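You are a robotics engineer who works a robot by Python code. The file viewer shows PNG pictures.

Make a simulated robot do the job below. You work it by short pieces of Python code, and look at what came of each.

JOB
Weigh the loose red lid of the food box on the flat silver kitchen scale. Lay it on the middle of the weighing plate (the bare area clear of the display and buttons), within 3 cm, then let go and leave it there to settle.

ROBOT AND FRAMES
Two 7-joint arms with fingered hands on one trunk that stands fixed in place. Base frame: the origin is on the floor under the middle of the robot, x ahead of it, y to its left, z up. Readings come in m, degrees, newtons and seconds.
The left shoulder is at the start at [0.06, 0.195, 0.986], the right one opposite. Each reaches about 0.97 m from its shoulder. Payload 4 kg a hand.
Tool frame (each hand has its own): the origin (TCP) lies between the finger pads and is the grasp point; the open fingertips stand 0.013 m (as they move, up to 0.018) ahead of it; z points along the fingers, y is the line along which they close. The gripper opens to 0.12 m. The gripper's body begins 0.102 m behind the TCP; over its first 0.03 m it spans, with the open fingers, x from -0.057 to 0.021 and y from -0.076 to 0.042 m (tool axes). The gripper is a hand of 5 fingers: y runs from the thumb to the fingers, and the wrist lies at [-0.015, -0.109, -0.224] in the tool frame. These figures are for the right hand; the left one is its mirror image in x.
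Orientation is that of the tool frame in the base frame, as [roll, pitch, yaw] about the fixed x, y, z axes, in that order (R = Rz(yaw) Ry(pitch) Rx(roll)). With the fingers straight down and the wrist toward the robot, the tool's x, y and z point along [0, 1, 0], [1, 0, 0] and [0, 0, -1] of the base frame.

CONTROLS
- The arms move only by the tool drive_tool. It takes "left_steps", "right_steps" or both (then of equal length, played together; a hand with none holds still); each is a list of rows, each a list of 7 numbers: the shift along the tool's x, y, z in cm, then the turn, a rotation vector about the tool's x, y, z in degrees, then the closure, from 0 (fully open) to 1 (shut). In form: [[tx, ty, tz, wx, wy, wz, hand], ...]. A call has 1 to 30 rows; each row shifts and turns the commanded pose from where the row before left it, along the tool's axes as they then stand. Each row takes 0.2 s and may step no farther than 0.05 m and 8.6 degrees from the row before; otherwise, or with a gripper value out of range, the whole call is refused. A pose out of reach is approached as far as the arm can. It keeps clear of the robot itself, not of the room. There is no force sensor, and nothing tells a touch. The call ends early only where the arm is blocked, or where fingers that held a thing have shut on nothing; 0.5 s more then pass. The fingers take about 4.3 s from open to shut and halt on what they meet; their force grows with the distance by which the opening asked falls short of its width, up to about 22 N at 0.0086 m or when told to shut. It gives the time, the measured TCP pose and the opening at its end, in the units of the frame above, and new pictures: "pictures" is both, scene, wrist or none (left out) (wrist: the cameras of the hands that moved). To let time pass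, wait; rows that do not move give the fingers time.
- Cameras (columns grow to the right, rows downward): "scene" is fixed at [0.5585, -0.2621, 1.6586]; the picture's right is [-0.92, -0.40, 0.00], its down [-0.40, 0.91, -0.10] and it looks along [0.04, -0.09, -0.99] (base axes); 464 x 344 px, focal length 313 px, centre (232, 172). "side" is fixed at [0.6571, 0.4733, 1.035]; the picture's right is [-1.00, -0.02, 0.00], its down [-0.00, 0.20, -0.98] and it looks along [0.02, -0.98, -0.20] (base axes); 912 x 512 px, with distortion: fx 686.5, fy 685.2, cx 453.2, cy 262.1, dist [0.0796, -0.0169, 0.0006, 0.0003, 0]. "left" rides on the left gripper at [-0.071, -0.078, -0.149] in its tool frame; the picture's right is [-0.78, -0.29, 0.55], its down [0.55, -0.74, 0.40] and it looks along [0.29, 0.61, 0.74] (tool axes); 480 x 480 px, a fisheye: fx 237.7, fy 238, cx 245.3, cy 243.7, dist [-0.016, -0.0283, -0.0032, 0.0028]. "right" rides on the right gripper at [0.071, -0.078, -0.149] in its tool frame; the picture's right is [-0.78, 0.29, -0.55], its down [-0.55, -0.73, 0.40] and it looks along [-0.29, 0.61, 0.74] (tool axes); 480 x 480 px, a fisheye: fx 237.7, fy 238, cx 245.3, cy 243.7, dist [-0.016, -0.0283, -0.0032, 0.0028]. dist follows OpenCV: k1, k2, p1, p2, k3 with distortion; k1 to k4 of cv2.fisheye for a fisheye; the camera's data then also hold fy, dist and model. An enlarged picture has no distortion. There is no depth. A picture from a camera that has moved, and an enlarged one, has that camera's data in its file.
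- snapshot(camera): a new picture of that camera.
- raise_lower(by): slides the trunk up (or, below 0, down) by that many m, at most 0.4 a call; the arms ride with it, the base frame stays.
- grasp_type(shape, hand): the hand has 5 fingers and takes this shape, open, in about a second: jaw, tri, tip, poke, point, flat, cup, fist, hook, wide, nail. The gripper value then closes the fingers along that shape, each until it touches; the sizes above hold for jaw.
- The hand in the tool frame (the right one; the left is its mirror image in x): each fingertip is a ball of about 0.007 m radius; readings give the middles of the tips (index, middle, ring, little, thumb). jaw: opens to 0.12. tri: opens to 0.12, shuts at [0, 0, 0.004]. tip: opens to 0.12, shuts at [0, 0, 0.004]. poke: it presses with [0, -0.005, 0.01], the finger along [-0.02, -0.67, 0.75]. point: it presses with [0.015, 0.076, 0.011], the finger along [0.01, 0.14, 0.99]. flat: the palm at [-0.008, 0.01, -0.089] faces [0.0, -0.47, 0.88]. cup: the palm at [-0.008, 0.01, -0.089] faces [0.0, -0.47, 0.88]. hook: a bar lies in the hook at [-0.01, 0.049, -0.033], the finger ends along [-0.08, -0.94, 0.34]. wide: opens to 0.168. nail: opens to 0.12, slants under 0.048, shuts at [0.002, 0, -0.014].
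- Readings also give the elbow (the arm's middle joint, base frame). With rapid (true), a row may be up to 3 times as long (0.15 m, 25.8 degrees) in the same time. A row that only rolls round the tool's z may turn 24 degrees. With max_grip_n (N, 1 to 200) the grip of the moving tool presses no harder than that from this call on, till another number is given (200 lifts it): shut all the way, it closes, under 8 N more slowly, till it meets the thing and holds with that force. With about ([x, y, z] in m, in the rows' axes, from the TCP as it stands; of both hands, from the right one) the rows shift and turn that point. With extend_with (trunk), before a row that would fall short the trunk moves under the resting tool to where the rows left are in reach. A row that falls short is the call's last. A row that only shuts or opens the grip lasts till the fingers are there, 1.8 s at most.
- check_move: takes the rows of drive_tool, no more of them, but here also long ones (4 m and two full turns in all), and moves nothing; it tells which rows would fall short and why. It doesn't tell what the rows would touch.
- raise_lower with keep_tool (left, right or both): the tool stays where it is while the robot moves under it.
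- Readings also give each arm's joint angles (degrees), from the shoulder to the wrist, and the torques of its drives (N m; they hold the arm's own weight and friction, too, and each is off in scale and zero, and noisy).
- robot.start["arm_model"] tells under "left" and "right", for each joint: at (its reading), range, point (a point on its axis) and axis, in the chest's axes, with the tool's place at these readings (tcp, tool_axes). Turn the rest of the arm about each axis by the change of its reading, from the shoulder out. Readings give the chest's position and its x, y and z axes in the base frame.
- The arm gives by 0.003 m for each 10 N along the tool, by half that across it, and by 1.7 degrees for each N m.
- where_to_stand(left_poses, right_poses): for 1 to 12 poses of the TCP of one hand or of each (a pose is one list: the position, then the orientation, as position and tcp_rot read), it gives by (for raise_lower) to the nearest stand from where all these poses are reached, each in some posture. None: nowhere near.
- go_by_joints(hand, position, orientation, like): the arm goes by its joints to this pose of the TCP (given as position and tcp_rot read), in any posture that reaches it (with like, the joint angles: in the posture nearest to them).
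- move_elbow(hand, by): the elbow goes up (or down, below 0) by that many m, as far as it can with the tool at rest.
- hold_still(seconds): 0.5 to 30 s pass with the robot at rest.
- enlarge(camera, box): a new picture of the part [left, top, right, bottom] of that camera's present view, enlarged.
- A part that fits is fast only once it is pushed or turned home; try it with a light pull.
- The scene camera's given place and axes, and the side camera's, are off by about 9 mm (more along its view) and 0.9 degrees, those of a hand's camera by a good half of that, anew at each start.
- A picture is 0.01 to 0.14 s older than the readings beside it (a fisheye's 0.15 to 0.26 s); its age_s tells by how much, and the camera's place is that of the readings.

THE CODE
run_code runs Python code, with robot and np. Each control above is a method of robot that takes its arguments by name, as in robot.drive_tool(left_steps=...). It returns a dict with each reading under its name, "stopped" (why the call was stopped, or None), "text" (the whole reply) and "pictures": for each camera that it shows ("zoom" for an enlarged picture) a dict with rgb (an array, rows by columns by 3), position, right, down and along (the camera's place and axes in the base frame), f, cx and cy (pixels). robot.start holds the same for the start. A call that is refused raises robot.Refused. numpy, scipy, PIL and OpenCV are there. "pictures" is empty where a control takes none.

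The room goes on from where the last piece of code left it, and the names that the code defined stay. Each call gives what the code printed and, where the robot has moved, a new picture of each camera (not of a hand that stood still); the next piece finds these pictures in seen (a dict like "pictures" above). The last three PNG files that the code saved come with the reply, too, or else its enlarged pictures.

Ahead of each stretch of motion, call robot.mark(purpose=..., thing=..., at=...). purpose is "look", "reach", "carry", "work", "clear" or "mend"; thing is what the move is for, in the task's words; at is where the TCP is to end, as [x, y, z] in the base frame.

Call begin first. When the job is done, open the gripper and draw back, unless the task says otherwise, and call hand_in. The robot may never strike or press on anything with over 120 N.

Request:
begin()

```text
The code runs in /workdir/runs/start0.
time_s: 0.0
left_position: [0.5733, -0.0022, 0.9344]
left_tcp_rot: [180.0, 0.1, 89.9]
left_width: 0.1198
left_shape: jaw
left_fingertips: [[-0.006, 0.0672, 0.005], [0.0115, 0.067, 0.0055], [0.0279, 0.0678, -0.0002], [0.0431, 0.0691, -0.0187], [0.0001, -0.0671, 0.0022]]
left_joint angles: [-84.1, 52.5, -68.8, 104.1, 26.5, 28.0, 9.4]
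left_joint torques: [-4.39, -14.22, -8.17, -6.7, -0.92, -1.05, 0.04]
left_elbow: [0.1222, 0.0004, 1.274]
right_position: [0.4562, -0.5012, 1.0043]
right_tcp_rot: [-180.0, -0.1, 90.0]
right_width: 0.1198
right_shape: jaw
right_fingertips: [[0.0065, 0.0666, 0.0054], [-0.0108, 0.0665, 0.0051], [-0.0283, 0.0683, 0.0004], [-0.043, 0.0692, -0.0185], [-0.0001, -0.0665, 0.0021]]
right_joint angles: [46.4, -6.3, 17.9, 103.8, 6.4, 41.0, -37.9]
right_joint torques: [-1.21, -12.22, 2.14, -5.87, -0.29, -0.37, 0.04]
right_elbow: [0.0646, -0.3057, 1.3219]
trunk travel left (down, up): [-0.408, 0.182]
chest position: [0.0004, -0.0012, 0.9857]
chest axes: [[1.0, 0.0, -0.0012], [0.0, 1.0, 0.0014], [0.0012, -0.0014, 1.0]]
at 0 s; pictures: scene, right, left, side
```

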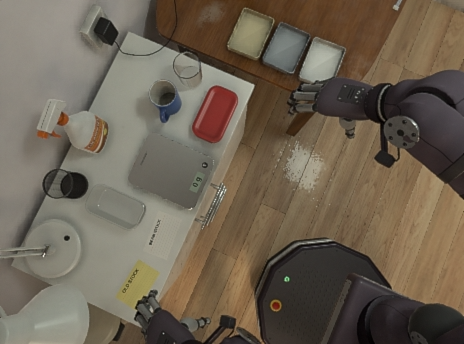

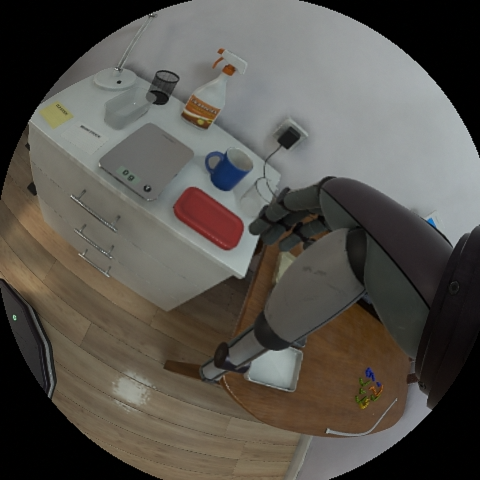

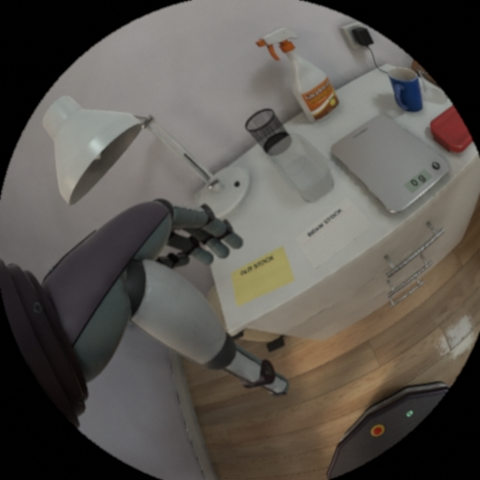

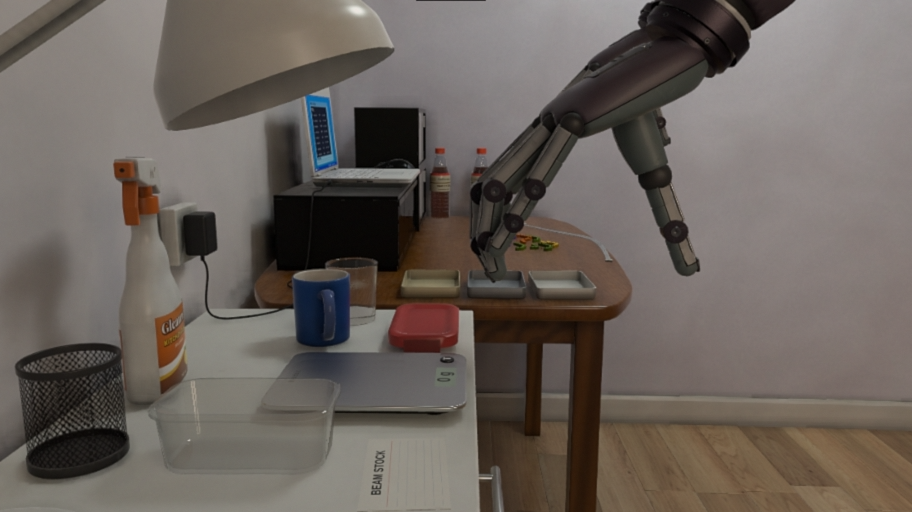

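```python
import numpy as np, pickle
from PIL import Image
S=robot.start
print(S.keys())
for k,p in S['pictures'].items():
    print(k,{a:(b if a!='rgb' else b.shape) for a,b in p.items()})
print(S['arm_model'])
z1=robot.enlarge(camera='scene',box=[160,70,260,160])
z2=robot.enlarge(camera='side',box=[360,280,500,380])
z3=robot.enlarge(camera='scene',box=[115,115,230,220])
for z in (z1,z2,z3):
    print({a:(b if a!='rgb' else b.shape) for a,b in z['pictures']['zoom'].items()})
```

```text
dict_keys(['stopped', 'text', 'time_s', 'left_position', 'left_tcp_rot', 'left_width', 'left_shape', 'left_fingertips', 'left_joint angles', 'left_joint torques', 'left_elbow', 'right_position', 'right_tcp_rot', 'right_width', 'right_shape', 'right_fingertips', 'right_joint angles', 'right_joint torques', 'right_elbow', 'trunk travel left (down, up)', 'chest position', 'chest axes', 'pictures', 'arm_model'])
scene {'position': array([ 0.5585, -0.2621,  1.6586]), 'right': array([-0.915 , -0.4034,  0.    ]), 'down': array([-0.4014,  0.9103, -0.1015]), 'along': array([ 0.0409, -0.0928, -0.9948]), 'f': 313.4, 'cx': 232.0, 'cy': 172.0, 'age_s': 0.076, 'rgb': (344, 464, 3)}
right {'position': array([ 0.3778, -0.4318,  1.1554]), 'right': array([ 0.2929, -0.7848,  0.5461]), 'down': array([-0.7339, -0.5507, -0.3977]), 'along': array([ 0.6128, -0.2843, -0.7373]), 'f': 237.7, 'cx': 245.3, 'cy': 243.7, 'fy': 238.0, 'dist': array([-0.016 , -0.0283, -0.0032,  0.0028]), 'model': 'fisheye', 'age_s': 0.214, 'rgb': (480, 480, 3)}
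left {'position': array([ 0.4949, -0.0738,  1.0834]), 'right': array([-0.2904, -0.7846, -0.5478]), 'down': array([-0.7355,  0.5492, -0.3967]), 'along': array([ 0.612 ,  0.2877, -0.7366]), 'f': 237.7, 'cx': 245.3, 'cy': 243.7, 'fy': 238.0, 'dist': array([-0.016 , -0.0283, -0.0032,  0.0028]), 'model': 'fisheye', 'age_s': 0.234, 'rgb': (480, 480, 3)}
side {'position': array([0.6571, 0.4733, 1.035 ]), 'right': array([-0.9998, -0.0202,  0.    ]), 'down': array([-0.0041,  0.2007, -0.9797]), 'along': array([ 0.0198, -0.9795, -0.2007]), 'f': 686.5, 'cx': 453.2, 'cy': 262.1, 'fy': 685.2, 'dist': array([ 0.0796, -0.0169,  0.0006,  0.0003,  0.    ]), 'model': 'radial', 'age_s': 0.1, 'rgb': (512, 912, 3)}
{'left': {'at': [-84.14, 52.49, -68.84, 104.12, 26.52, 28.01, 9.36], 'range': [[-129.0, 129.0], [-84.0, 118.0], [-147.0, 147.0], [2.0, 147.0], [-164.0, 164.0], [-115.0, 115.0], [-172.0, 172.0]], 'point': [[0.059, 0.1388, -0.156], [0.0588, 0.1961, 0.0001], [0.0673, 0.1399, 0.0892], [0.1228, 0.0008, 0.2887], [0.2366, -0.0294, 0.2695], [0.4621, 0.0158, 0.1737], [0.5043, 0.0156, 0.1178]], 'axis': [[-0.0011, 0.3443, 0.9389], [0.9948, 0.0959, -0.034], [-0.08, 0.5313, -0.8434], [0.3005, 0.8196, 0.4878], [-0.9022, 0.0783, 0.4242], [0.1307, 0.9868, 0.0958], [-0.6035, 0.0025, 0.7974]], 'slides': [False, False, False, False, False, False, False], 'tcp': [0.5711, 0.0001, -0.0498], 'tool_axes': [[0.001, 1.0, -0.0024], [1.0, -0.001, 0.0021], [0.0021, -0.0024, -1.0]]}, 'right': {'at': [46.41, -6.34, 17.89, 103.75, 6.4, 41.05, -37.93], 'range': [[-129.0, 129.0], [-84.0, 118.0], [-147.0, 147.0], [2.0, 147.0], [-164.0, 164.0], [-115.0, 115.0], [-172.0, 172.0]], 'point': [[0.059, -0.1365, -0.1556], [0.0588, -0.1932, 0.0006], [0.0506, -0.2211, 0.1022], [0.0645, -0.3044, 0.337], [0.1678, -0.3641, 0.339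], [0.3447, -0.5126, 0.2456], [0.3869, -0.5127, 0.1897]], 'axis': [[0.0011, 0.3415, -0.9399], [0.7241, 0.648, 0.2363], [-0.0773, -0.2643, 0.9614], [0.4785, 0.8361, 0.2683], [0.868, -0.4041, -0.2886], [0.4903, 0.7895, 0.369], [0.6029, -0.0015, -0.7978]], 'slides': [False, False, False, False, False, False, False], 'tcp': [0.4537, -0.498, 0.022], 'tool_axes': [[-0.0001, 1.0, -0.0019], [1.0, 0.0001, 0.0014], [0.0014, -0.0019, -1.0]]}}
{'position': array([ 0.5585, -0.2621,  1.6586]), 'right': array([-0.915 , -0.4034,  0.    ]), 'down': array([-0.4014,  0.9103, -0.1015]), 'along': array([ 0.0409, -0.0928, -0.9948]), 'f': 1197.9, 'cx': 316.1, 'cy': 389.9, 'age_s': 0.076, 'rgb': (344, 464, 3)}
{'position': array([0.6571, 0.4733, 1.035 ]), 'right': array([-0.9998, -0.0202,  0.    ]), 'down': array([-0.0041,  0.2007, -0.9797]), 'along': array([ 0.0198, -0.9795, -0.2007]), 'f': 3528.5, 'cx': 574.9, 'cy': -91.9, 'age_s': 0.1, 'rgb': (514, 912, 3)}
{'position': array([ 0.5585, -0.2621,  1.6586]), 'right': array([-0.915 , -0.4034,  0.    ]), 'down': array([-0.4014,  0.9103, -0.1015]), 'along': array([ 0.0409, -0.0928, -0.9948]), 'f': 1026.8, 'cx': 426.9, 'cy': 186.7, 'age_s': 0.076, 'rgb': (344, 464, 3)}
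at 0 s; pictures: 002_zoom.png, 003_zoom.png, 004_zoom.png
```

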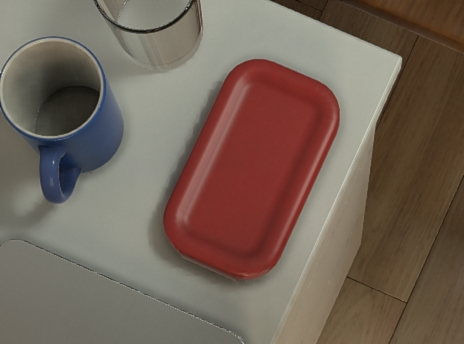

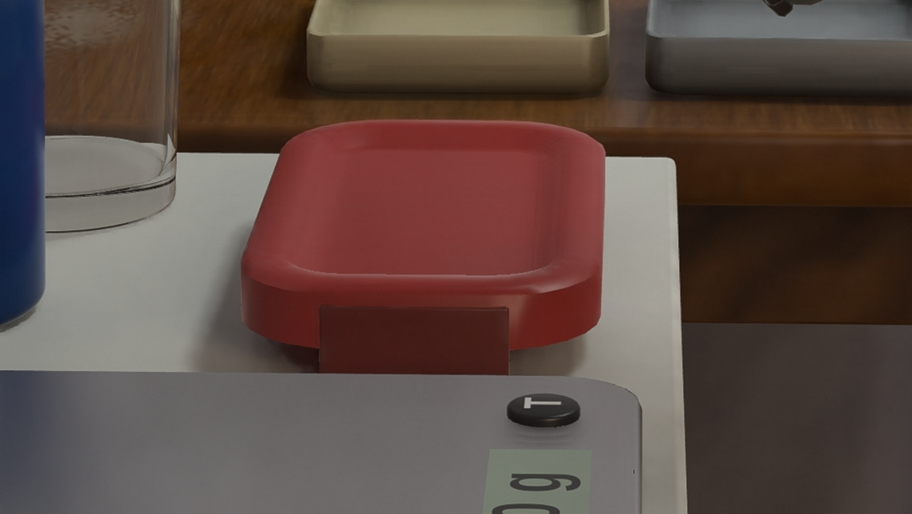

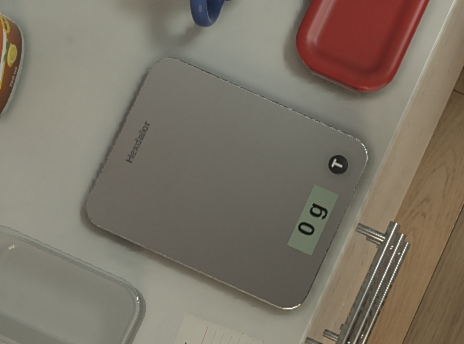

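```python
z4=robot.enlarge(camera='right',box=[160,170,260,265])
z5=robot.enlarge(camera='right',box=[90,110,205,210])
z6=robot.enlarge(camera='left',box=[325,95,478,225])
for z in (z4,z5,z6):
    print({a:(b if a!='rgb' else b.shape) for a,b in z['pictures']['zoom'].items()})
```

```text
{'position': array([ 0.3778, -0.4318,  1.1554]), 'right': array([ 0.2929, -0.7848,  0.5461]), 'down': array([-0.7339, -0.5507, -0.3977]), 'along': array([ 0.6128, -0.2843, -0.7373]), 'f': 1055.3, 'cx': 412.3, 'cy': 368.2, 'age_s': 0.214, 'rgb': (480, 480, 3)}
{'position': array([ 0.3778, -0.4318,  1.1554]), 'right': array([ 0.2929, -0.7848,  0.5461]), 'down': array([-0.7339, -0.5507, -0.3977]), 'along': array([ 0.6128, -0.2843, -0.7373]), 'f': 629.8, 'cx': 588.4, 'cy': 538.3, 'age_s': 0.214, 'rgb': (480, 480, 3)}
{'position': array([ 0.4949, -0.0738,  1.0834]), 'right': array([-0.2904, -0.7846, -0.5478]), 'down': array([-0.7355,  0.5492, -0.3967]), 'along': array([ 0.612 ,  0.2877, -0.7366]), 'f': 232.7, 'cx': -19.2, 'cy': 498.9, 'age_s': 0.234, 'rgb': (480, 480, 3)}
at 0 s; pictures: 005_zoom.png, 006_zoom.png, 007_zoom.png
```

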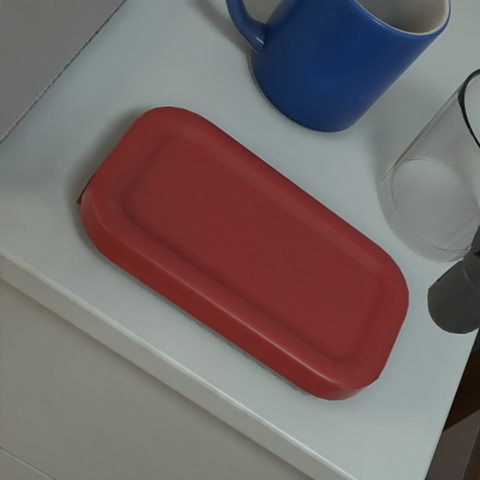

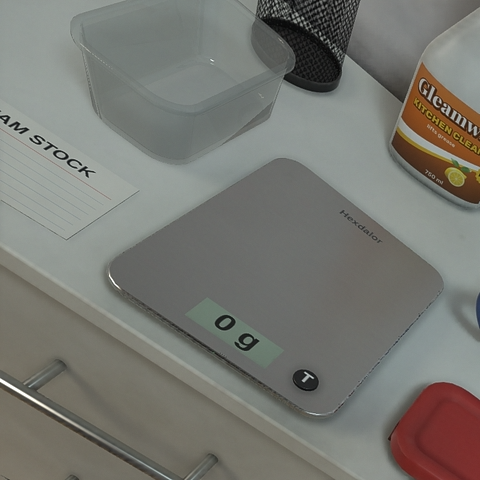

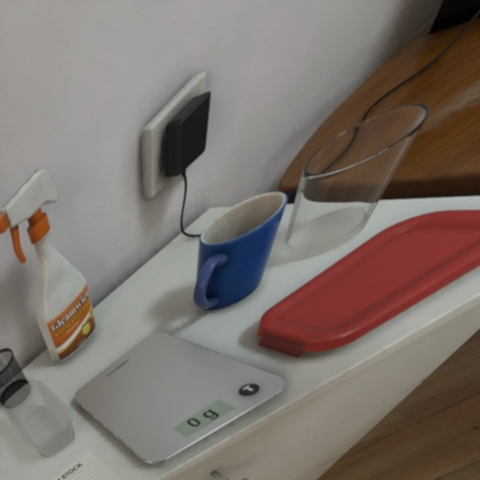

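```python
z7=robot.enlarge(camera='side',box=[250,290,500,430])
z8=robot.enlarge(camera='scene',box=[100,20,270,230])
z9=robot.enlarge(camera='scene',box=[180,80,255,150])
for z in (z7,z8,z9):
    print({a:(b if a!='rgb' else b.shape) for a,b in z['pictures']['zoom'].items()})
```

```text
{'position': array([0.6571, 0.4733, 1.035 ]), 'right': array([-0.9998, -0.0202,  0.    ]), 'down': array([-0.0041,  0.2007, -0.9797]), 'along': array([ 0.0198, -0.9795, -0.2007]), 'f': 2517.9, 'cx': 740.3, 'cy': -100.8, 'age_s': 0.1, 'rgb': (514, 912, 3)}
{'position': array([ 0.5585, -0.2621,  1.6586]), 'right': array([-0.915 , -0.4034,  0.    ]), 'down': array([-0.4014,  0.9103, -0.1015]), 'along': array([ 0.0409, -0.0928, -0.9948]), 'f': 513.4, 'cx': 309.0, 'cy': 249.0, 'age_s': 0.076, 'rgb': (344, 464, 3)}
{'position': array([ 0.5585, -0.2621,  1.6586]), 'right': array([-0.915 , -0.4034,  0.    ]), 'down': array([-0.4014,  0.9103, -0.1015]), 'along': array([ 0.0409, -0.0928, -0.9948]), 'f': 1540.1, 'cx': 303.3, 'cy': 452.1, 'age_s': 0.076, 'rgb': (344, 464, 3)}
at 0 s; pictures: 008_zoom.png, 009_zoom.png, 010_zoom.png
```

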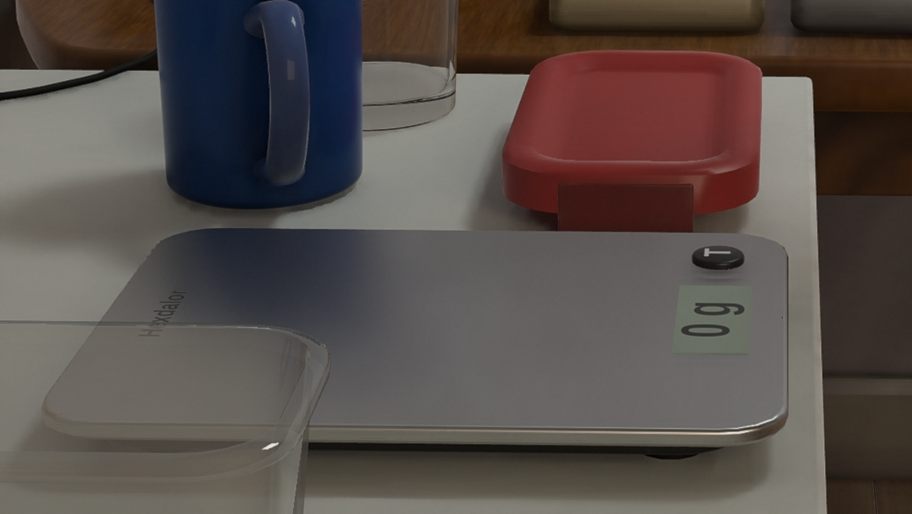

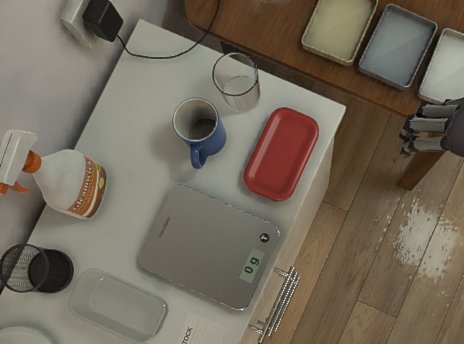

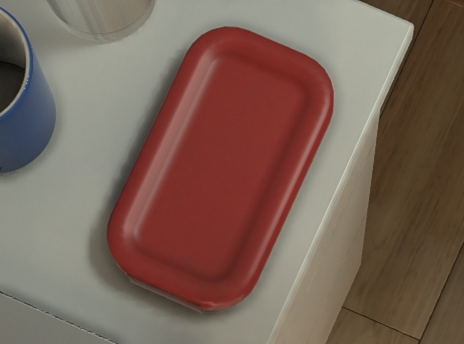

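```python
from scipy.spatial.transform import Rotation as Rot
from scipy.optimize import least_squares
import cv2
Z={i:z['pictures']['zoom'] for i,z in zip(range(1,10),(z1,z2,z3,z4,z5,z6,z7,z8,z9))}
camof={1:'scene',2:'side',3:'scene',4:'right',5:'right',6:'left',7:'side',8:'scene',9:'scene'}
def ray(p,u,v):
    d=p['right']*(u-p['cx'])/p['f']+p['down']*(v-p['cy'])/p['f']+p['along']
    return p['position'],d/np.linalg.norm(d)
def tri(rays):
    A=np.zeros((3,3));b=np.zeros(3)
    for o,d in rays:
        M=np.eye(3)-np.outer(d,d);A+=M;b+=M@o
    X=np.linalg.solve(A,b)
    return X,[np.linalg.norm(np.cross(X-o,d)) for o,d in rays]
obs={'T':{3:(338,164),5:(306,378),6:(249,389),7:(717,253)},
'd_far_r':{3:(314,185),5:(284,349),6:(219,400),7:(679,286)},
'd_near_r':{3:(338,195),5:(264,368),6:(234,408),7:(751,287)},
'd_near_l':{3:(312,255),5:(185,315),6:(188,437),7:(750,354)},
'd_far_l':{3:(287,245),5:(207,297),6:(174,428),7:(673,353)},
'logo':{3:(138,142),5:(361,227),6:(117,367),7:(164,313)},
'corner':{1:(401,57),2:(675,158)}}
for k,o in obs.items():
    X,r=tri([ray(Z[i],*uv) for i,uv in o.items()]);print(k,X.round(4),np.round(r,4))
a=robot.enlarge(camera='side',box=[440,130,740,300])
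b=robot.enlarge(camera='scene',box=[275,65,385,150])
c=robot.enlarge(camera='scene',box=[125,275,225,344])
Z[10],Z[11],Z[12]=[q['pictures']['zoom'] for q in (a,b,c)]
camof.update({10:'side',11:'scene',12:'scene'})
def proj(p,X):
    d=np.asarray(X)-p['position']
    return np.stack([p['cx']+p['f']*(d@p['right'])/(d@p['along']),p['cy']+p['f']*(d@p['down'])/(d@p['along'])],-1)
def Rof(rpy): return Rot.from_euler('xyz',rpy,degrees=True).as_matrix()
tips={h:np.array(S[h+'_position'])+np.array(S[h+'_fingertips'])@Rof(S[h+'_tcp_rot']).T for h in ('left','right')}
print(proj(Z[10],tips['left']),proj(Z[10],tips['right']),proj(Z[11],tips['right']),proj(Z[12],tips['left']))
```

```text
T [ 0.6802 -0.333   0.7457] [0.0031 0.0074 0.0081 0.0025]
d_far_r [ 0.6919 -0.3077  0.7433] [0.0026 0.0081 0.0087 0.0025]
d_near_r [ 0.6689 -0.3077  0.7431] [0.0031 0.0071 0.0077 0.0024]
d_near_l [ 0.6679 -0.2497  0.7436] [0.0029 0.0076 0.0075 0.002 ]
d_far_l [ 0.6913 -0.2491  0.7437] [0.0022 0.0077 0.0082 0.0022]
logo [ 0.8538 -0.2787  0.7436] [0.0035 0.0069 0.0077 0.0028]
corner [ 0.6449 -0.6226  0.7283] [0.0021 0.0021]
[[159.2492585  427.96547099]
 [162.42080159 446.59680906]
 [161.44999035 438.11722615]
 [158.52475386 368.76105556]
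 [737.52329277 424.62087951]] [[ 3.83375024e+02  5.41302429e+01]
 [ 3.78500358e+02  5.21427140e+01]
 [ 3.70014597e+02  4.08184673e+01]
 [ 3.65318824e+02 -2.26179797e-02]
 [ 6.71458138e+02  4.65880353e+01]] [[ 72.58898847 188.41123524]
 [ 85.35447688 159.44363709]
 [ 96.62562772 126.04349671]
 [113.40615576  87.66466353]
 [311.65521852 274.79569281]] [[130.69709415 107.02556137]
 [115.86446441 141.05663583]
 [ 96.5774656  176.41552086]
 [ 69.12378703 219.39039198]
 [377.30754811 238.18997528]]
at 0 s; pictures: 011_zoom.png, 012_zoom.png, 013_zoom.png
```

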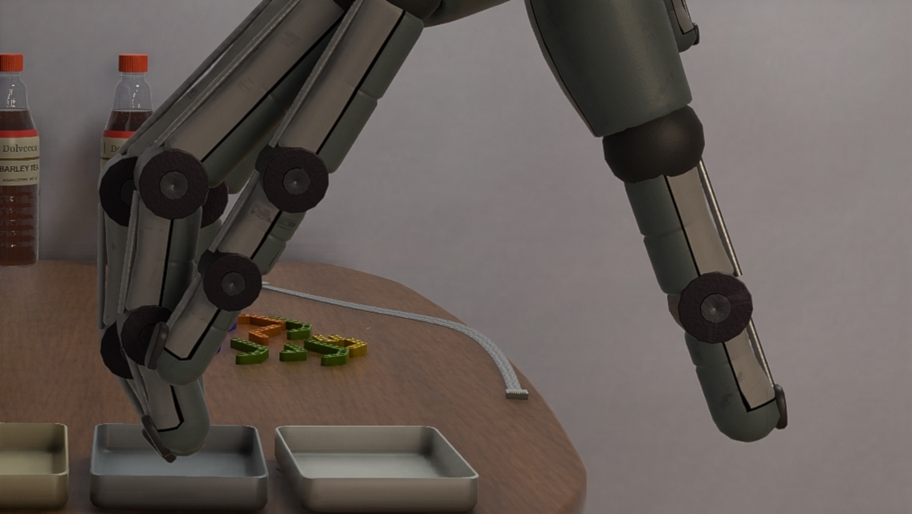

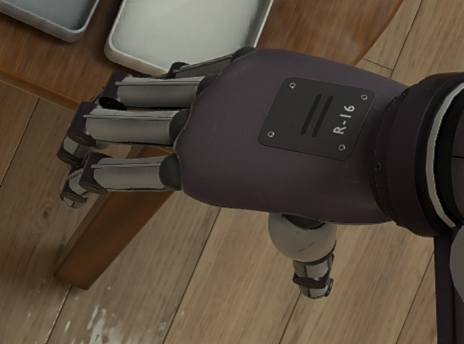

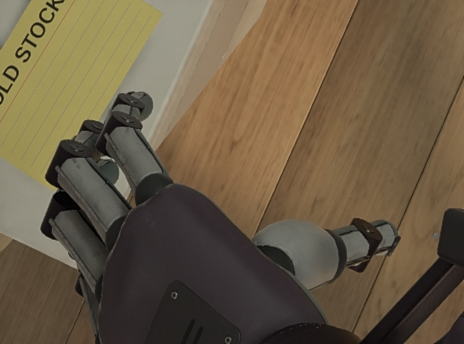

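```python
a=robot.enlarge(camera='right',box=[180,200,320,400])
b=robot.enlarge(camera='left',box=[180,210,320,410])
c=robot.enlarge(camera='right',box=[190,130,290,290])
Z[13],Z[14],Z[15]=[q['pictures']['zoom'] for q in (a,b,c)]
camof.update({13:'right',14:'left',15:'right'})
print(proj(Z[13],tips['right']),proj(Z[14],tips['left']))
```

```text
[[240.71906743  70.33573121]
 [268.91659326  90.49053678]
 [303.00156398 103.7763839 ]
 [353.54483723 104.21108378]
 [140.86317966 395.2662858 ]] [[207.99569988  46.57379824]
 [181.5678424   67.02084242]
 [149.36873277  79.31330199]
 [ 99.8037813   79.90286445]
 [303.07331239 365.54275343]]
at 0 s; pictures: 014_zoom.png, 015_zoom.png, 016_zoom.png
```

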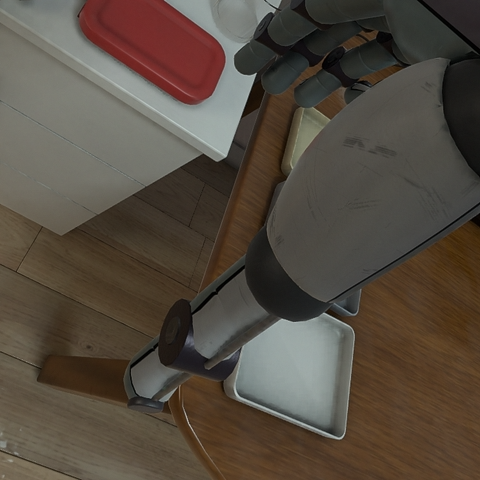

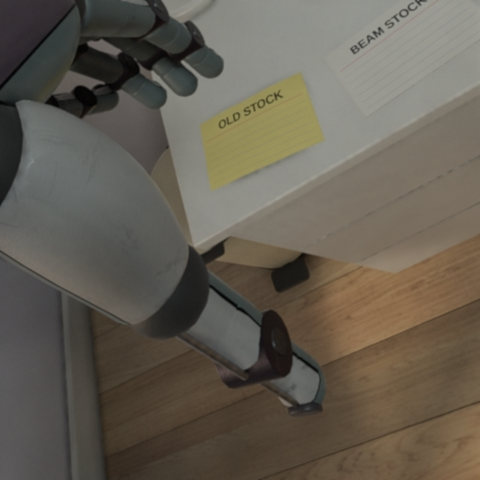

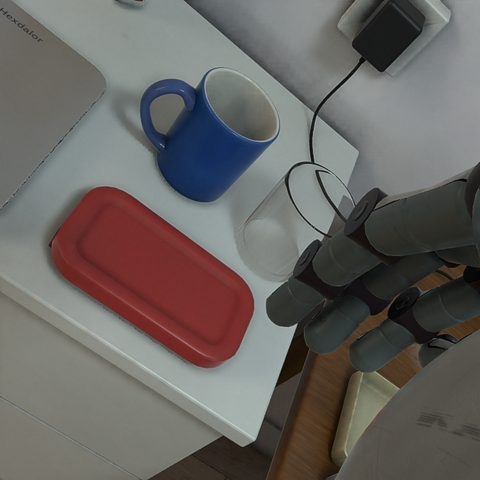

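```python
obs['corner']={1:(401,57),2:(675,158),13:(226,157),15:(254,440)}
obs['corner_far']={8:(138,20),15:(358,151),6:(211,208)}
obs['note']={12:(161,13),14:(324,141)}
known=[(10,(747,413),tips['left'][4],1),(10,(180,428),tips['left'][1],1.5),(11,(74,192),tips['right'][0],1.5),(11,(315,283),tips['right'][4],1.5),
(12,(136,105),tips['left'][0],1.5),(12,(383,238),tips['left'][4],1.5),
(13,(247,61),tips['right'][0],1),(13,(275,81),tips['right'][1],1),(13,(308,94),tips['right'][2],1),(13,(145,386),tips['right'][4],1.5),
(14,(210,65),tips['left'][0],1),(14,(183,84),tips['left'][1],1),(14,(152,96),tips['left'][2],1),(14,(302,385),tips['left'][4],1.5)]
cams=['scene','side','right','left']
def corr(p,c):
    q=dict(p);B=np.stack([p['right'],p['down'],p['along']],1)
    B2=B@Rot.from_rotvec(c[3:]).as_matrix()
    q['position']=p['position']+B@c[:3];q['right'],q['down'],q['along']=B2.T
    return q
names=list(obs)
X0=np.array([tri([ray(Z[i],*uv) for i,uv in obs[k].items()])[0] for k in names])
def res(x):
    C={c:x[6*i:6*i+6] for i,c in enumerate(cams)};X=x[24:].reshape(-1,3);r=[]
    for c in cams:
        s=1 if c in('scene','side') else .6
        r+=list(C[c][:3]/(np.array([.005,.005,.008])*s))+list(C[c][3:]/(np.radians(.55)*s))
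    for k,P in zip(names,X):
        for i,uv in obs[k].items():
            o,d=ray(corr(Z[i],C[camof[i]]),*uv);r+=list(np.cross(P-o,d)/.001)
    for i,uv,P,s in known:
        o,d=ray(corr(Z[i],C[camof[i]]),*uv);r+=list(np.cross(P-o,d)/(.0012*s))
    ix={k:j for j,k in enumerate(names)}
    for k in ['d_near_r','d_near_l','d_far_l','logo']: r.append((X[ix[k],2]-X[ix['d_far_r'],2])/.0005)
    for k in ['corner_far','note']: r.append((X[ix[k],2]-X[ix['corner'],2])/.001)
    return np.array(r)
sol=least_squares(res,np.r_[np.zeros(24),X0.ravel()])
C={c:sol.x[6*i:6*i+6] for i,c in enumerate(cams)}
print(sol.cost,len(sol.fun))
for c in cams: print(c,(C[c][:3]*1000).round(1),np.degrees(C[c][3:]).round(2))
cov=np.linalg.inv(sol.jac.T@sol.jac);sd=np.sqrt(np.diag(cov))[24:].reshape(-1,3)
for k,P,s in zip(names,sol.x[24:].reshape(-1,3),sd): print(k,P.round(4),s.round(4))
ZC={i:corr(Z[i],C[camof[i]]) for i in Z}
def onz(p,u,v,z):
    o,d=ray(p,u,v);return o+d*(z-o[2])/d[2]
def ortho(p,z,x0,x1,y0,y1,s=2000):
    xs=np.arange(x1,x0,-1/s);ys=np.arange(y1,y0,-1/s)
    G=np.stack(np.broadcast_arrays(xs[:,None],ys[None,:],z),-1)
    uv=proj(p,G).astype(np.float32)
    return cv2.remap(np.ascontiguousarray(p['rgb']).astype(np.uint8),uv[...,0],uv[...,1],cv2.INTER_CUBIC)
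def redmask(p):
    im=p['rgb'].astype(float)
    m=((im[...,0]>1.7*im[...,1])&(im[...,0]>1.7*im[...,2])&(im[...,1]<1.35*im[...,2]+3)&(im[...,0]>45)).astype(np.uint8)
    m=cv2.morphologyEx(m,cv2.MORPH_OPEN,np.ones((3,3),np.uint8))
    n,l,st,_=cv2.connectedComponentsWithStats(m);k=1+np.argmax(st[1:,4]);return (l==k).astype(np.uint8)
def rrect(cx,cy,w,l,r,yaw,z):
    P=[]
    for q,(sx,sy) in enumerate([(1,1),(-1,1),(-1,-1),(1,-1)]):
        a=np.radians(q*90+np.linspace(0,90,12))
        P.append(np.c_[sx*(w/2-r)+r*np.cos(a),sy*(l/2-r)+r*np.sin(a)])
    P=np.vstack(P);c,s=np.cos(yaw),np.sin(yaw)
    return np.c_[P@np.array([[c,s],[-s,c]])+[cx,cy],np.full(len(P),z)]
ang=np.radians(np.arange(0,360,5));D=np.c_[np.cos(ang),np.sin(ang)]
sup={}
for i in (9,4,2):
    v,u=np.nonzero(redmask(Z[i]));sup[i]=(np.c_[u,v]@D.T).max(0)+.5
def lidpts(x):
    cx,cy,w,l,r,yaw,z0,z1_=x
    return np.vstack([rrect(cx,cy,w,l,r,yaw,z0),rrect(cx,cy,w,l,r,yaw,z1_-.002),rrect(cx,cy,w-.006,l-.006,r-.003,yaw,z1_)])
def res2(x):
    P=lidpts(x);r=[]
    for i in sup:
        e=((proj(ZC[i],P)@D.T).max(0)-sup[i])/ZC[i]['f']*np.linalg.norm(P.mean(0)-ZC[i]['position'])*1000
        if i==2: e=e[D[:,1]<.5]
        r+=list(e)
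    return np.array(r)
s2=least_squares(res2,[.7,-.49,.095,.17,.025,0,.73,.75],loss='soft_l1',x_scale=.01)
print(s2.x.round(4),np.degrees(s2.x[5]),np.abs(s2.fun).mean())
for i in sup:
    im=np.ascontiguousarray(Z[i]['rgb']).astype(np.uint8).copy()
    for part in proj(ZC[i],lidpts(s2.x)).reshape(3,-1,2): cv2.polylines(im,[part.round().astype(np.int32)],True,(0,255,0),1)
    Image.fromarray(im).save(f'fit{i}.png')
```

```text
17.68640341393741 171
scene [ 0.9 -1.9 -4. ] [ 0.02 -0.3  -0.05]
side [-3.3  1.  -1.3] [-0.3   0.05 -0.19]
right [-2.   3.8 -1.7] [-0.13 -0.19 -0.11]
left [ 0.5 -8.7 -2.1] [-0.13 -0.27  0.02]
T [ 0.6833 -0.3342  0.7417] [0.0015 0.0011 0.0021]
d_far_r [ 0.695  -0.3086  0.7395] [0.0015 0.0011 0.002 ]
d_near_r [ 0.6718 -0.3086  0.7394] [0.0014 0.0011 0.002 ]
d_near_l [ 0.6708 -0.2504  0.7396] [0.0014 0.0011 0.002 ]
d_far_l [ 0.6944 -0.2497  0.7396] [0.0014 0.0011 0.002 ]
logo [ 0.8582 -0.279   0.7396] [0.0021 0.0012 0.0021]
corner [ 0.6489 -0.6269  0.7199] [0.0019 0.0021 0.0032]
corner_far [ 1.0844 -0.6248  0.72  ] [0.0044 0.0027 0.0033]
note [0.6745 0.007  0.7195] [0.0017 0.0016 0.0033]
[ 0.7189 -0.4887  0.0965  0.1684  0.0295  0.0025  0.7311  0.7477] 0.14532792214237478 0.3536938842571736
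at 0 s; pictures: fit9.png, fit4.png, fit2.png
```

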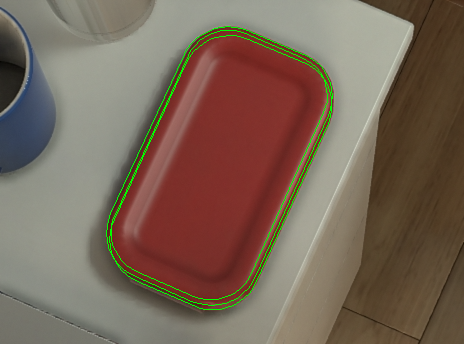

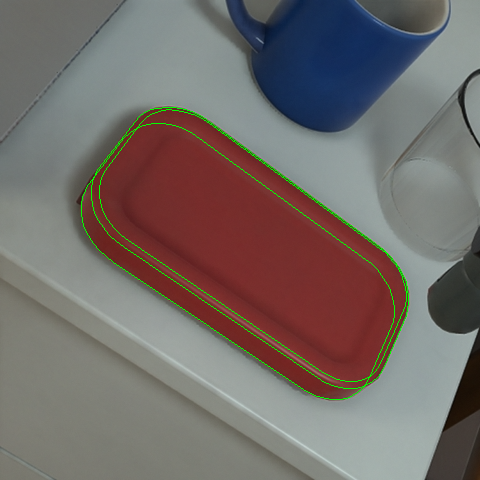

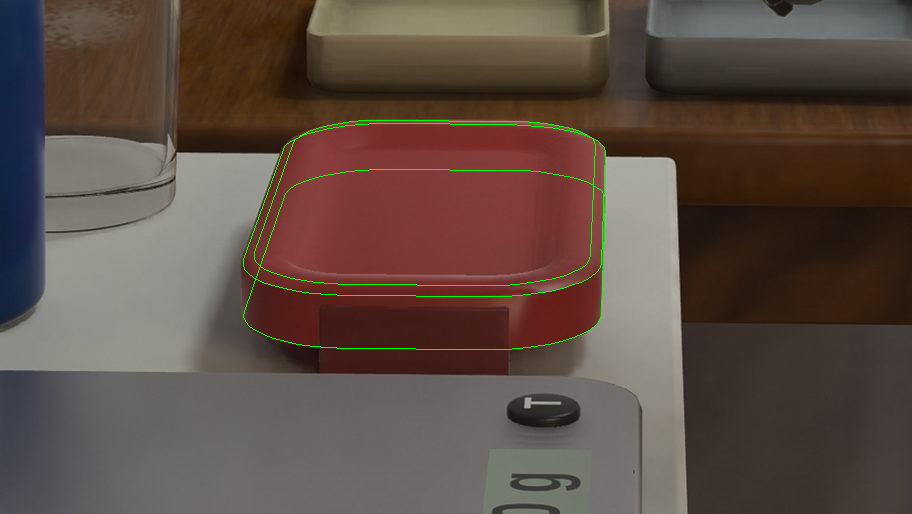

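```python
im=ortho(ZC[3],.7396,.62,.92,-.42,-.14)
im2=ortho(ZC[5],.7396,.62,.92,-.42,-.14)
for q in (im,im2):
    for x in np.arange(.65,.92,.05): cv2.line(q,(0,int(round((.92-x)*2000))),(15,int(round((.92-x)*2000))),(255,255,0)); cv2.putText(q,f'{x:.2f}',(17,int((.92-x)*2000)+4),0,.4,(255,255,0))
Image.fromarray(np.hstack([im,im2])).save('plate.png')
print('mug rim',tri([ray(ZC[1],52,87),ray(ZC[15],241,105)]))
print('glass rim',tri([ray(ZC[8],236,74),ray(ZC[15],322,200)]))
for u,v in [(0,87),(105,87),(52,37),(52,138)]: print(onz(ZC[1],u,v,.815).round(4))
for u,v in [(213,74),(259,74),(236,52),(236,96)]: print(onz(ZC[8],u,v,.82).round(4))
a=robot.enlarge(camera='side',box=[280,245,470,360]);Z[16]=a['pictures']['zoom'];ZC[16]=corr(Z[16],C['side'])
Image.fromarray(Z[16]['rgb'].astype(np.uint8)).save('side16.png')
Image.fromarray(ortho(ZC[8],.815,.6,1.0,-.68,-.14,1500)).save('top.png')
```

```text
mug rim (array([ 0.86359178, -0.465726  ,  0.81564195]), [np.float64(0.0010758146616433677), np.float64(0.0010758146616432881)])
glass rim (array([ 0.8354694 , -0.56771566,  0.81287925]), [np.float64(0.000567229582507211), np.float64(0.0005672295825071746)])
[ 0.8989 -0.4516  0.815 ]
[ 0.8286 -0.4826  0.815 ]
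[ 0.8802 -0.5013  0.815 ]
[ 0.8478 -0.4323  0.815 ]
[ 0.8693 -0.5499  0.82  ]
[ 0.7971 -0.5816  0.82  ]
[ 0.8497 -0.6016  0.82  ]
[ 0.8169 -0.5303  0.82  ]
at 0 s; pictures: plate.png, side16.png, top.png
```

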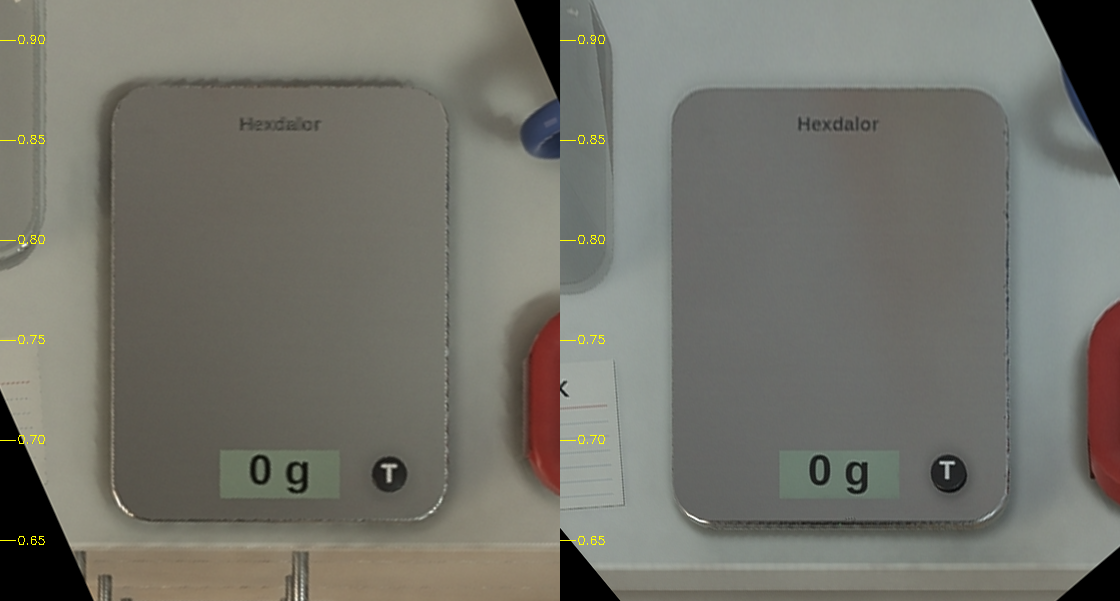

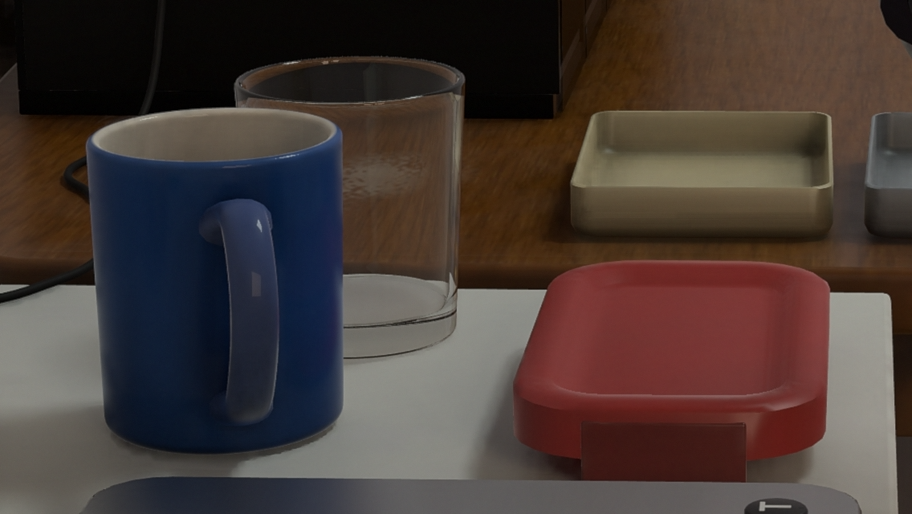

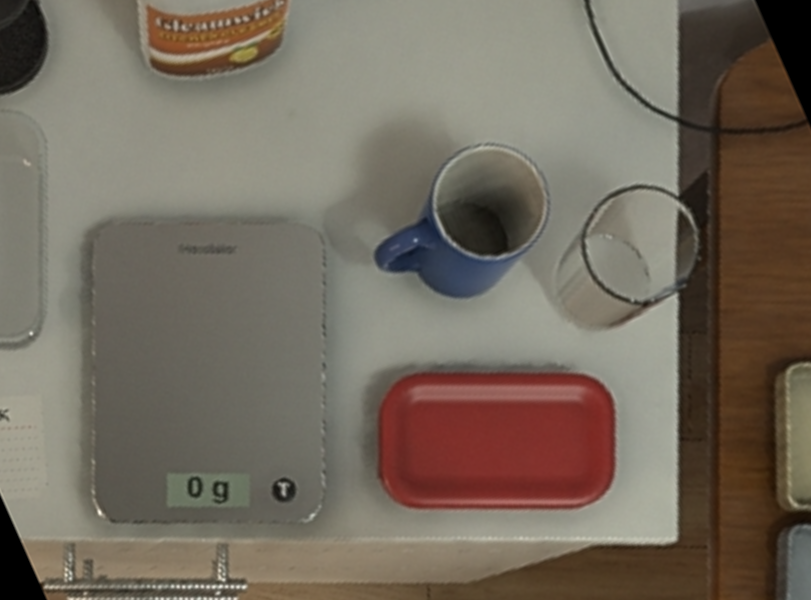

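```python
def Rdown(yaw): return Rof([180,0,90+yaw])
def rows_from(p0,R0,poses):
    rows=[];p=np.array(p0,float);R=R0
    for q,Q,g in poses:
        rows.append([*(R.T@(q-p)*100),*np.degrees(Rot.from_matrix(R.T@Q).as_rotvec()),g]);p,R=np.array(q,float),Q
    return [[float(v) for v in r] for r in rows]
def bez(P,t):
    P=np.array(P,float)
    while len(P)>1: P=P[:-1]*(1-t)+P[1:]*t
    return P[0]
def path(ctrl,R0,R1,n,g,rs=(0,1)):
    T=np.linspace(0,1,400);Q=np.array([bez(ctrl,t) for t in T]);L=np.r_[0,np.cumsum(np.linalg.norm(np.diff(Q,axis=0),axis=1))]
    w=Rot.from_matrix(R0.T@R1).as_rotvec();out=[]
    for k in range(1,n+1):
        u=k/n;s=3*u*u-2*u**3
        a=np.clip((s-rs[0])/(rs[1]-rs[0]),0,1)
        out.append((bez(ctrl,np.interp(s*L[-1],L,T)),R0@Rot.from_rotvec(w*a).as_matrix(),g))
    return out
def pose(r): return np.array(r['right_position']),Rof(r['right_tcp_rot'])
G=np.array([.7185,-.482,.744])
p0,R0=pose(S)
pre=np.array([G[0],G[1],.84])
P1=path([p0,[.62,-.488,.98],[G[0],G[1],.93],pre],R0,Rdown(0),13,0)
rows1=rows_from(p0,R0,P1)
print(np.round(rows1,2))
full=P1+[(G,Rdown(0),0),(G+[0,0,.06],Rdown(0),0),(np.array([.782,-.275,.81]),Rdown(47),0),(np.array([.782,-.275,.764]),Rdown(47),0),(np.array([.76,-.30,.88]),Rdown(47),0)]
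print(robot.check_move(right_steps=rows_from(p0,R0,full))['text'])
```

```text
[[ 0.04  0.56  0.08 -0.   -0.    0.    0.  ]
 [ 0.12  1.55  0.25 -0.   -0.    0.    0.  ]
 [ 0.19  2.36  0.43 -0.   -0.01  0.    0.  ]
 [ 0.23  2.98  0.63 -0.   -0.01  0.    0.  ]
 [ 0.26  3.39  0.88 -0.   -0.01  0.    0.  ]
 [ 0.26  3.58  1.19 -0.   -0.01  0.    0.  ]
 [ 0.25  3.54  1.56 -0.   -0.01  0.    0.  ]
 [ 0.22  3.21  1.99 -0.   -0.01  0.    0.  ]
 [ 0.17  2.54  2.4  -0.   -0.01  0.    0.  ]
 [ 0.1   1.61  2.58 -0.   -0.01  0.    0.  ]
 [ 0.04  0.72  2.29 -0.   -0.01  0.    0.  ]
 [ 0.01  0.18  1.57 -0.   -0.    0.    0.  ]
 [ 0.    0.01  0.57 -0.   -0.    0.    0.  ]]
every row is in reach
right fingertips at the last pose, as now bent (base frame): [[0.8, -0.246, 0.877], [0.813, -0.258, 0.877], [0.826, -0.268, 0.882], [0.837, -0.278, 0.9], [0.713, -0.348, 0.88]]
at 0 s; pictures: scene, side
```

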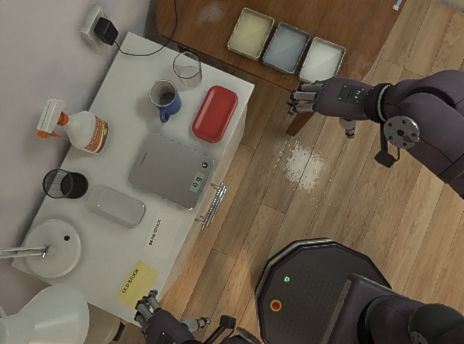

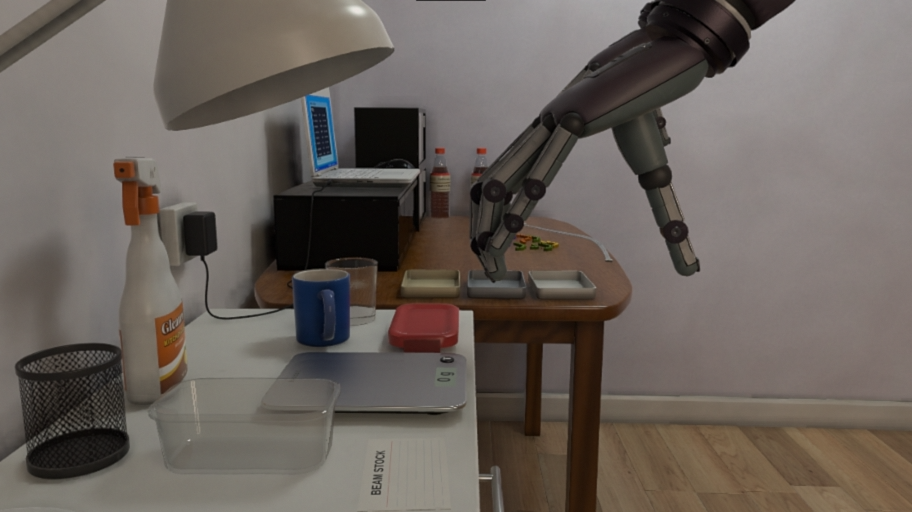

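```python
robot.mark(purpose='reach',thing='red lid',at=G.tolist())
r=robot.drive_tool(right_steps=rows1)
print(r['text'])
def tipsof(r):
    p,R=pose(r);return p+np.array(r['right_fingertips'])@R.T
def view(cam,box,name,r,extra=None):
    p=robot.enlarge(camera=cam,box=box)['pictures']['zoom'];q=corr(p,C[cam])
    im=np.ascontiguousarray(p['rgb']).astype(np.uint8).copy()
    for uv in proj(q,tipsof(r)): cv2.circle(im,tuple(int(round(v)) for v in uv),2,(0,255,255),-1)
    if extra is not None:
        for part in extra: cv2.polylines(im,[proj(q,part).round().astype(np.int32)],True,(0,255,0),1)
    Image.fromarray(im).save(name);return q
LP=lidpts(s2.x).reshape(3,-1,3)[:2]
va=view('side',[290,190,510,360],'a.png',r,LP)
vb=view('scene',[145,40,270,150],'b.png',r,LP)
vc=view('right',[140,200,320,400],'c.png',r,LP)
print(tipsof(r).round(4))
```

```text
time_s: 3.9
left_position: [0.5732, -0.0018, 0.9346]
left_tcp_rot: [-179.9, 0.0, 89.9]
left_width: 0.1198
left_shape: jaw
left_fingertips: [[-0.006, 0.0672, 0.005], [0.0115, 0.067, 0.0055], [0.0279, 0.0678, -0.0002], [0.0431, 0.0691, -0.0187], [0.0001, -0.0671, 0.0022]]
left_joint angles: [-84.3, 52.4, -69.0, 104.2, 26.4, 28.1, 9.4]
left_joint torques: [-4.41, -14.06, -8.01, -6.85, -0.95, -1.02, -0.04]
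left_elbow: [0.1245, 0.001, 1.2735]
right_position: [0.7172, -0.4824, 0.8425]
right_tcp_rot: [-180.0, -0.1, 90.0]
right_width: 0.1199
right_shape: jaw
right_fingertips: [[0.0065, 0.0666, 0.0054], [-0.0108, 0.0665, 0.0051], [-0.0283, 0.0683, 0.0004], [-0.043, 0.0692, -0.0185], [-0.0001, -0.0665, 0.0021]]
right_joint angles: [29.0, 38.1, 15.9, 73.9, -26.4, 29.5, -8.4]
right_joint torques: [-6.63, -21.86, 3.93, -5.13, -0.6, -0.44, 0.04]
right_elbow: [0.2811, -0.3839, 1.1876]
right joints allow a turn about the tool's z of: [110.0, -50.0]
trunk travel left (down, up): [-0.408, 0.182]
chest position: [0.0029, -0.0026, 0.9854]
chest axes: [[1.0, 0.0, -0.002], [0.0, 1.0, 0.0016], [0.002, -0.0016, 1.0]]
[[ 0.7838 -0.4759  0.8371]
 [ 0.7837 -0.4932  0.8374]
 [ 0.7855 -0.5107  0.8421]
 [ 0.7864 -0.5254  0.8609]
 [ 0.6507 -0.4825  0.8404]]
at 4 s; pictures: scene, right, side, a.png, b.png, c.png
```

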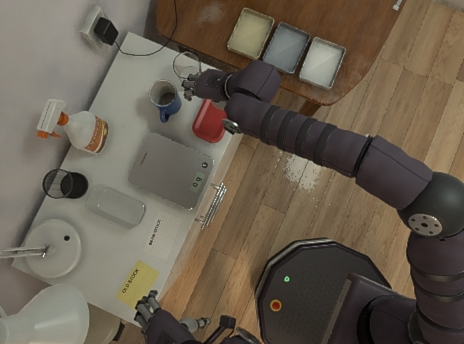

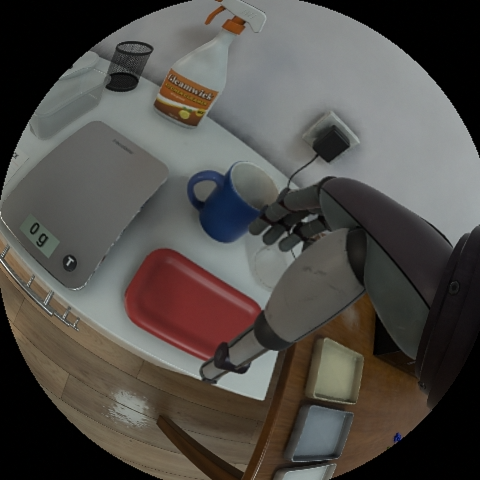

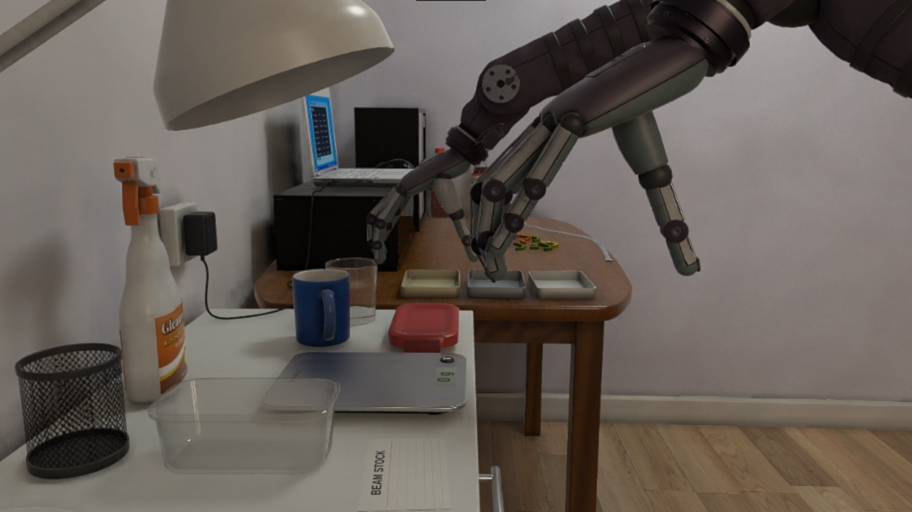

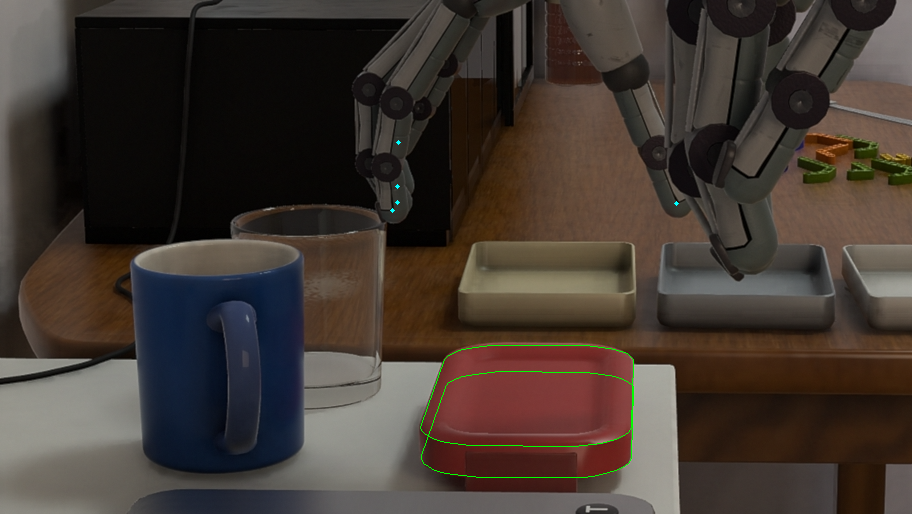

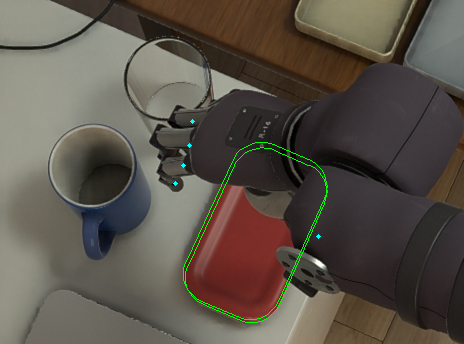

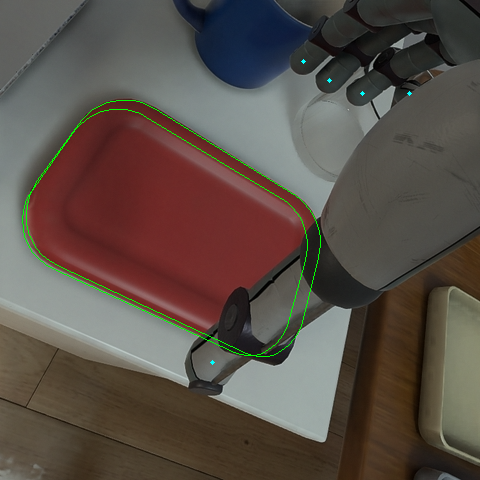

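```python
p0,R0=pose(r)
G=np.array([.7183,-.482,.7445])
rows=rows_from(p0,R0,path([p0,G],R0,R0,8,0))
robot.mark(purpose='reach',thing='red lid',at=G.tolist())
r=robot.drive_tool(right_steps=rows)
def show(r): print({k:v for k,v in r.items() if k.startswith('right') or k in('stopped','time_s')})
show(r)
va=view('side',[350,270,500,360],'a.png',r,LP)
vc=view('right',[140,170,340,410],'c.png',r,LP)
print(tipsof(r).round(4))
```

```text
{'stopped': None, 'time_s': 6.0, 'right_position': [0.7185, -0.4817, 0.7442], 'right_tcp_rot': [-180.0, -0.1, 90.0], 'right_width': 0.1199, 'right_shape': 'jaw', 'right_fingertips': [[0.0065, 0.0666, 0.0054], [-0.0108, 0.0665, 0.0051], [-0.0283, 0.0683, 0.0004], [-0.043, 0.0692, -0.0185], [-0.0001, -0.0665, 0.0021]], 'right_joint angles': [30.3, 45.9, 13.3, 75.9, -29.5, 19.3, -6.8], 'right_joint torques': [-6.96, -21.91, 3.63, -5.03, -0.7, -0.57, 0.05], 'right_elbow': [0.3053, -0.3958, 1.1467], "right joints allow a turn about the tool's z of": [110.0, -50.0]}
[[ 0.7851 -0.4752  0.7388]
 [ 0.785  -0.4925  0.7391]
 [ 0.7868 -0.51    0.7438]
 [ 0.7877 -0.5247  0.7626]
 [ 0.652  -0.4818  0.7421]]
at 6 s; pictures: scene, right, side, a.png, c.png
```

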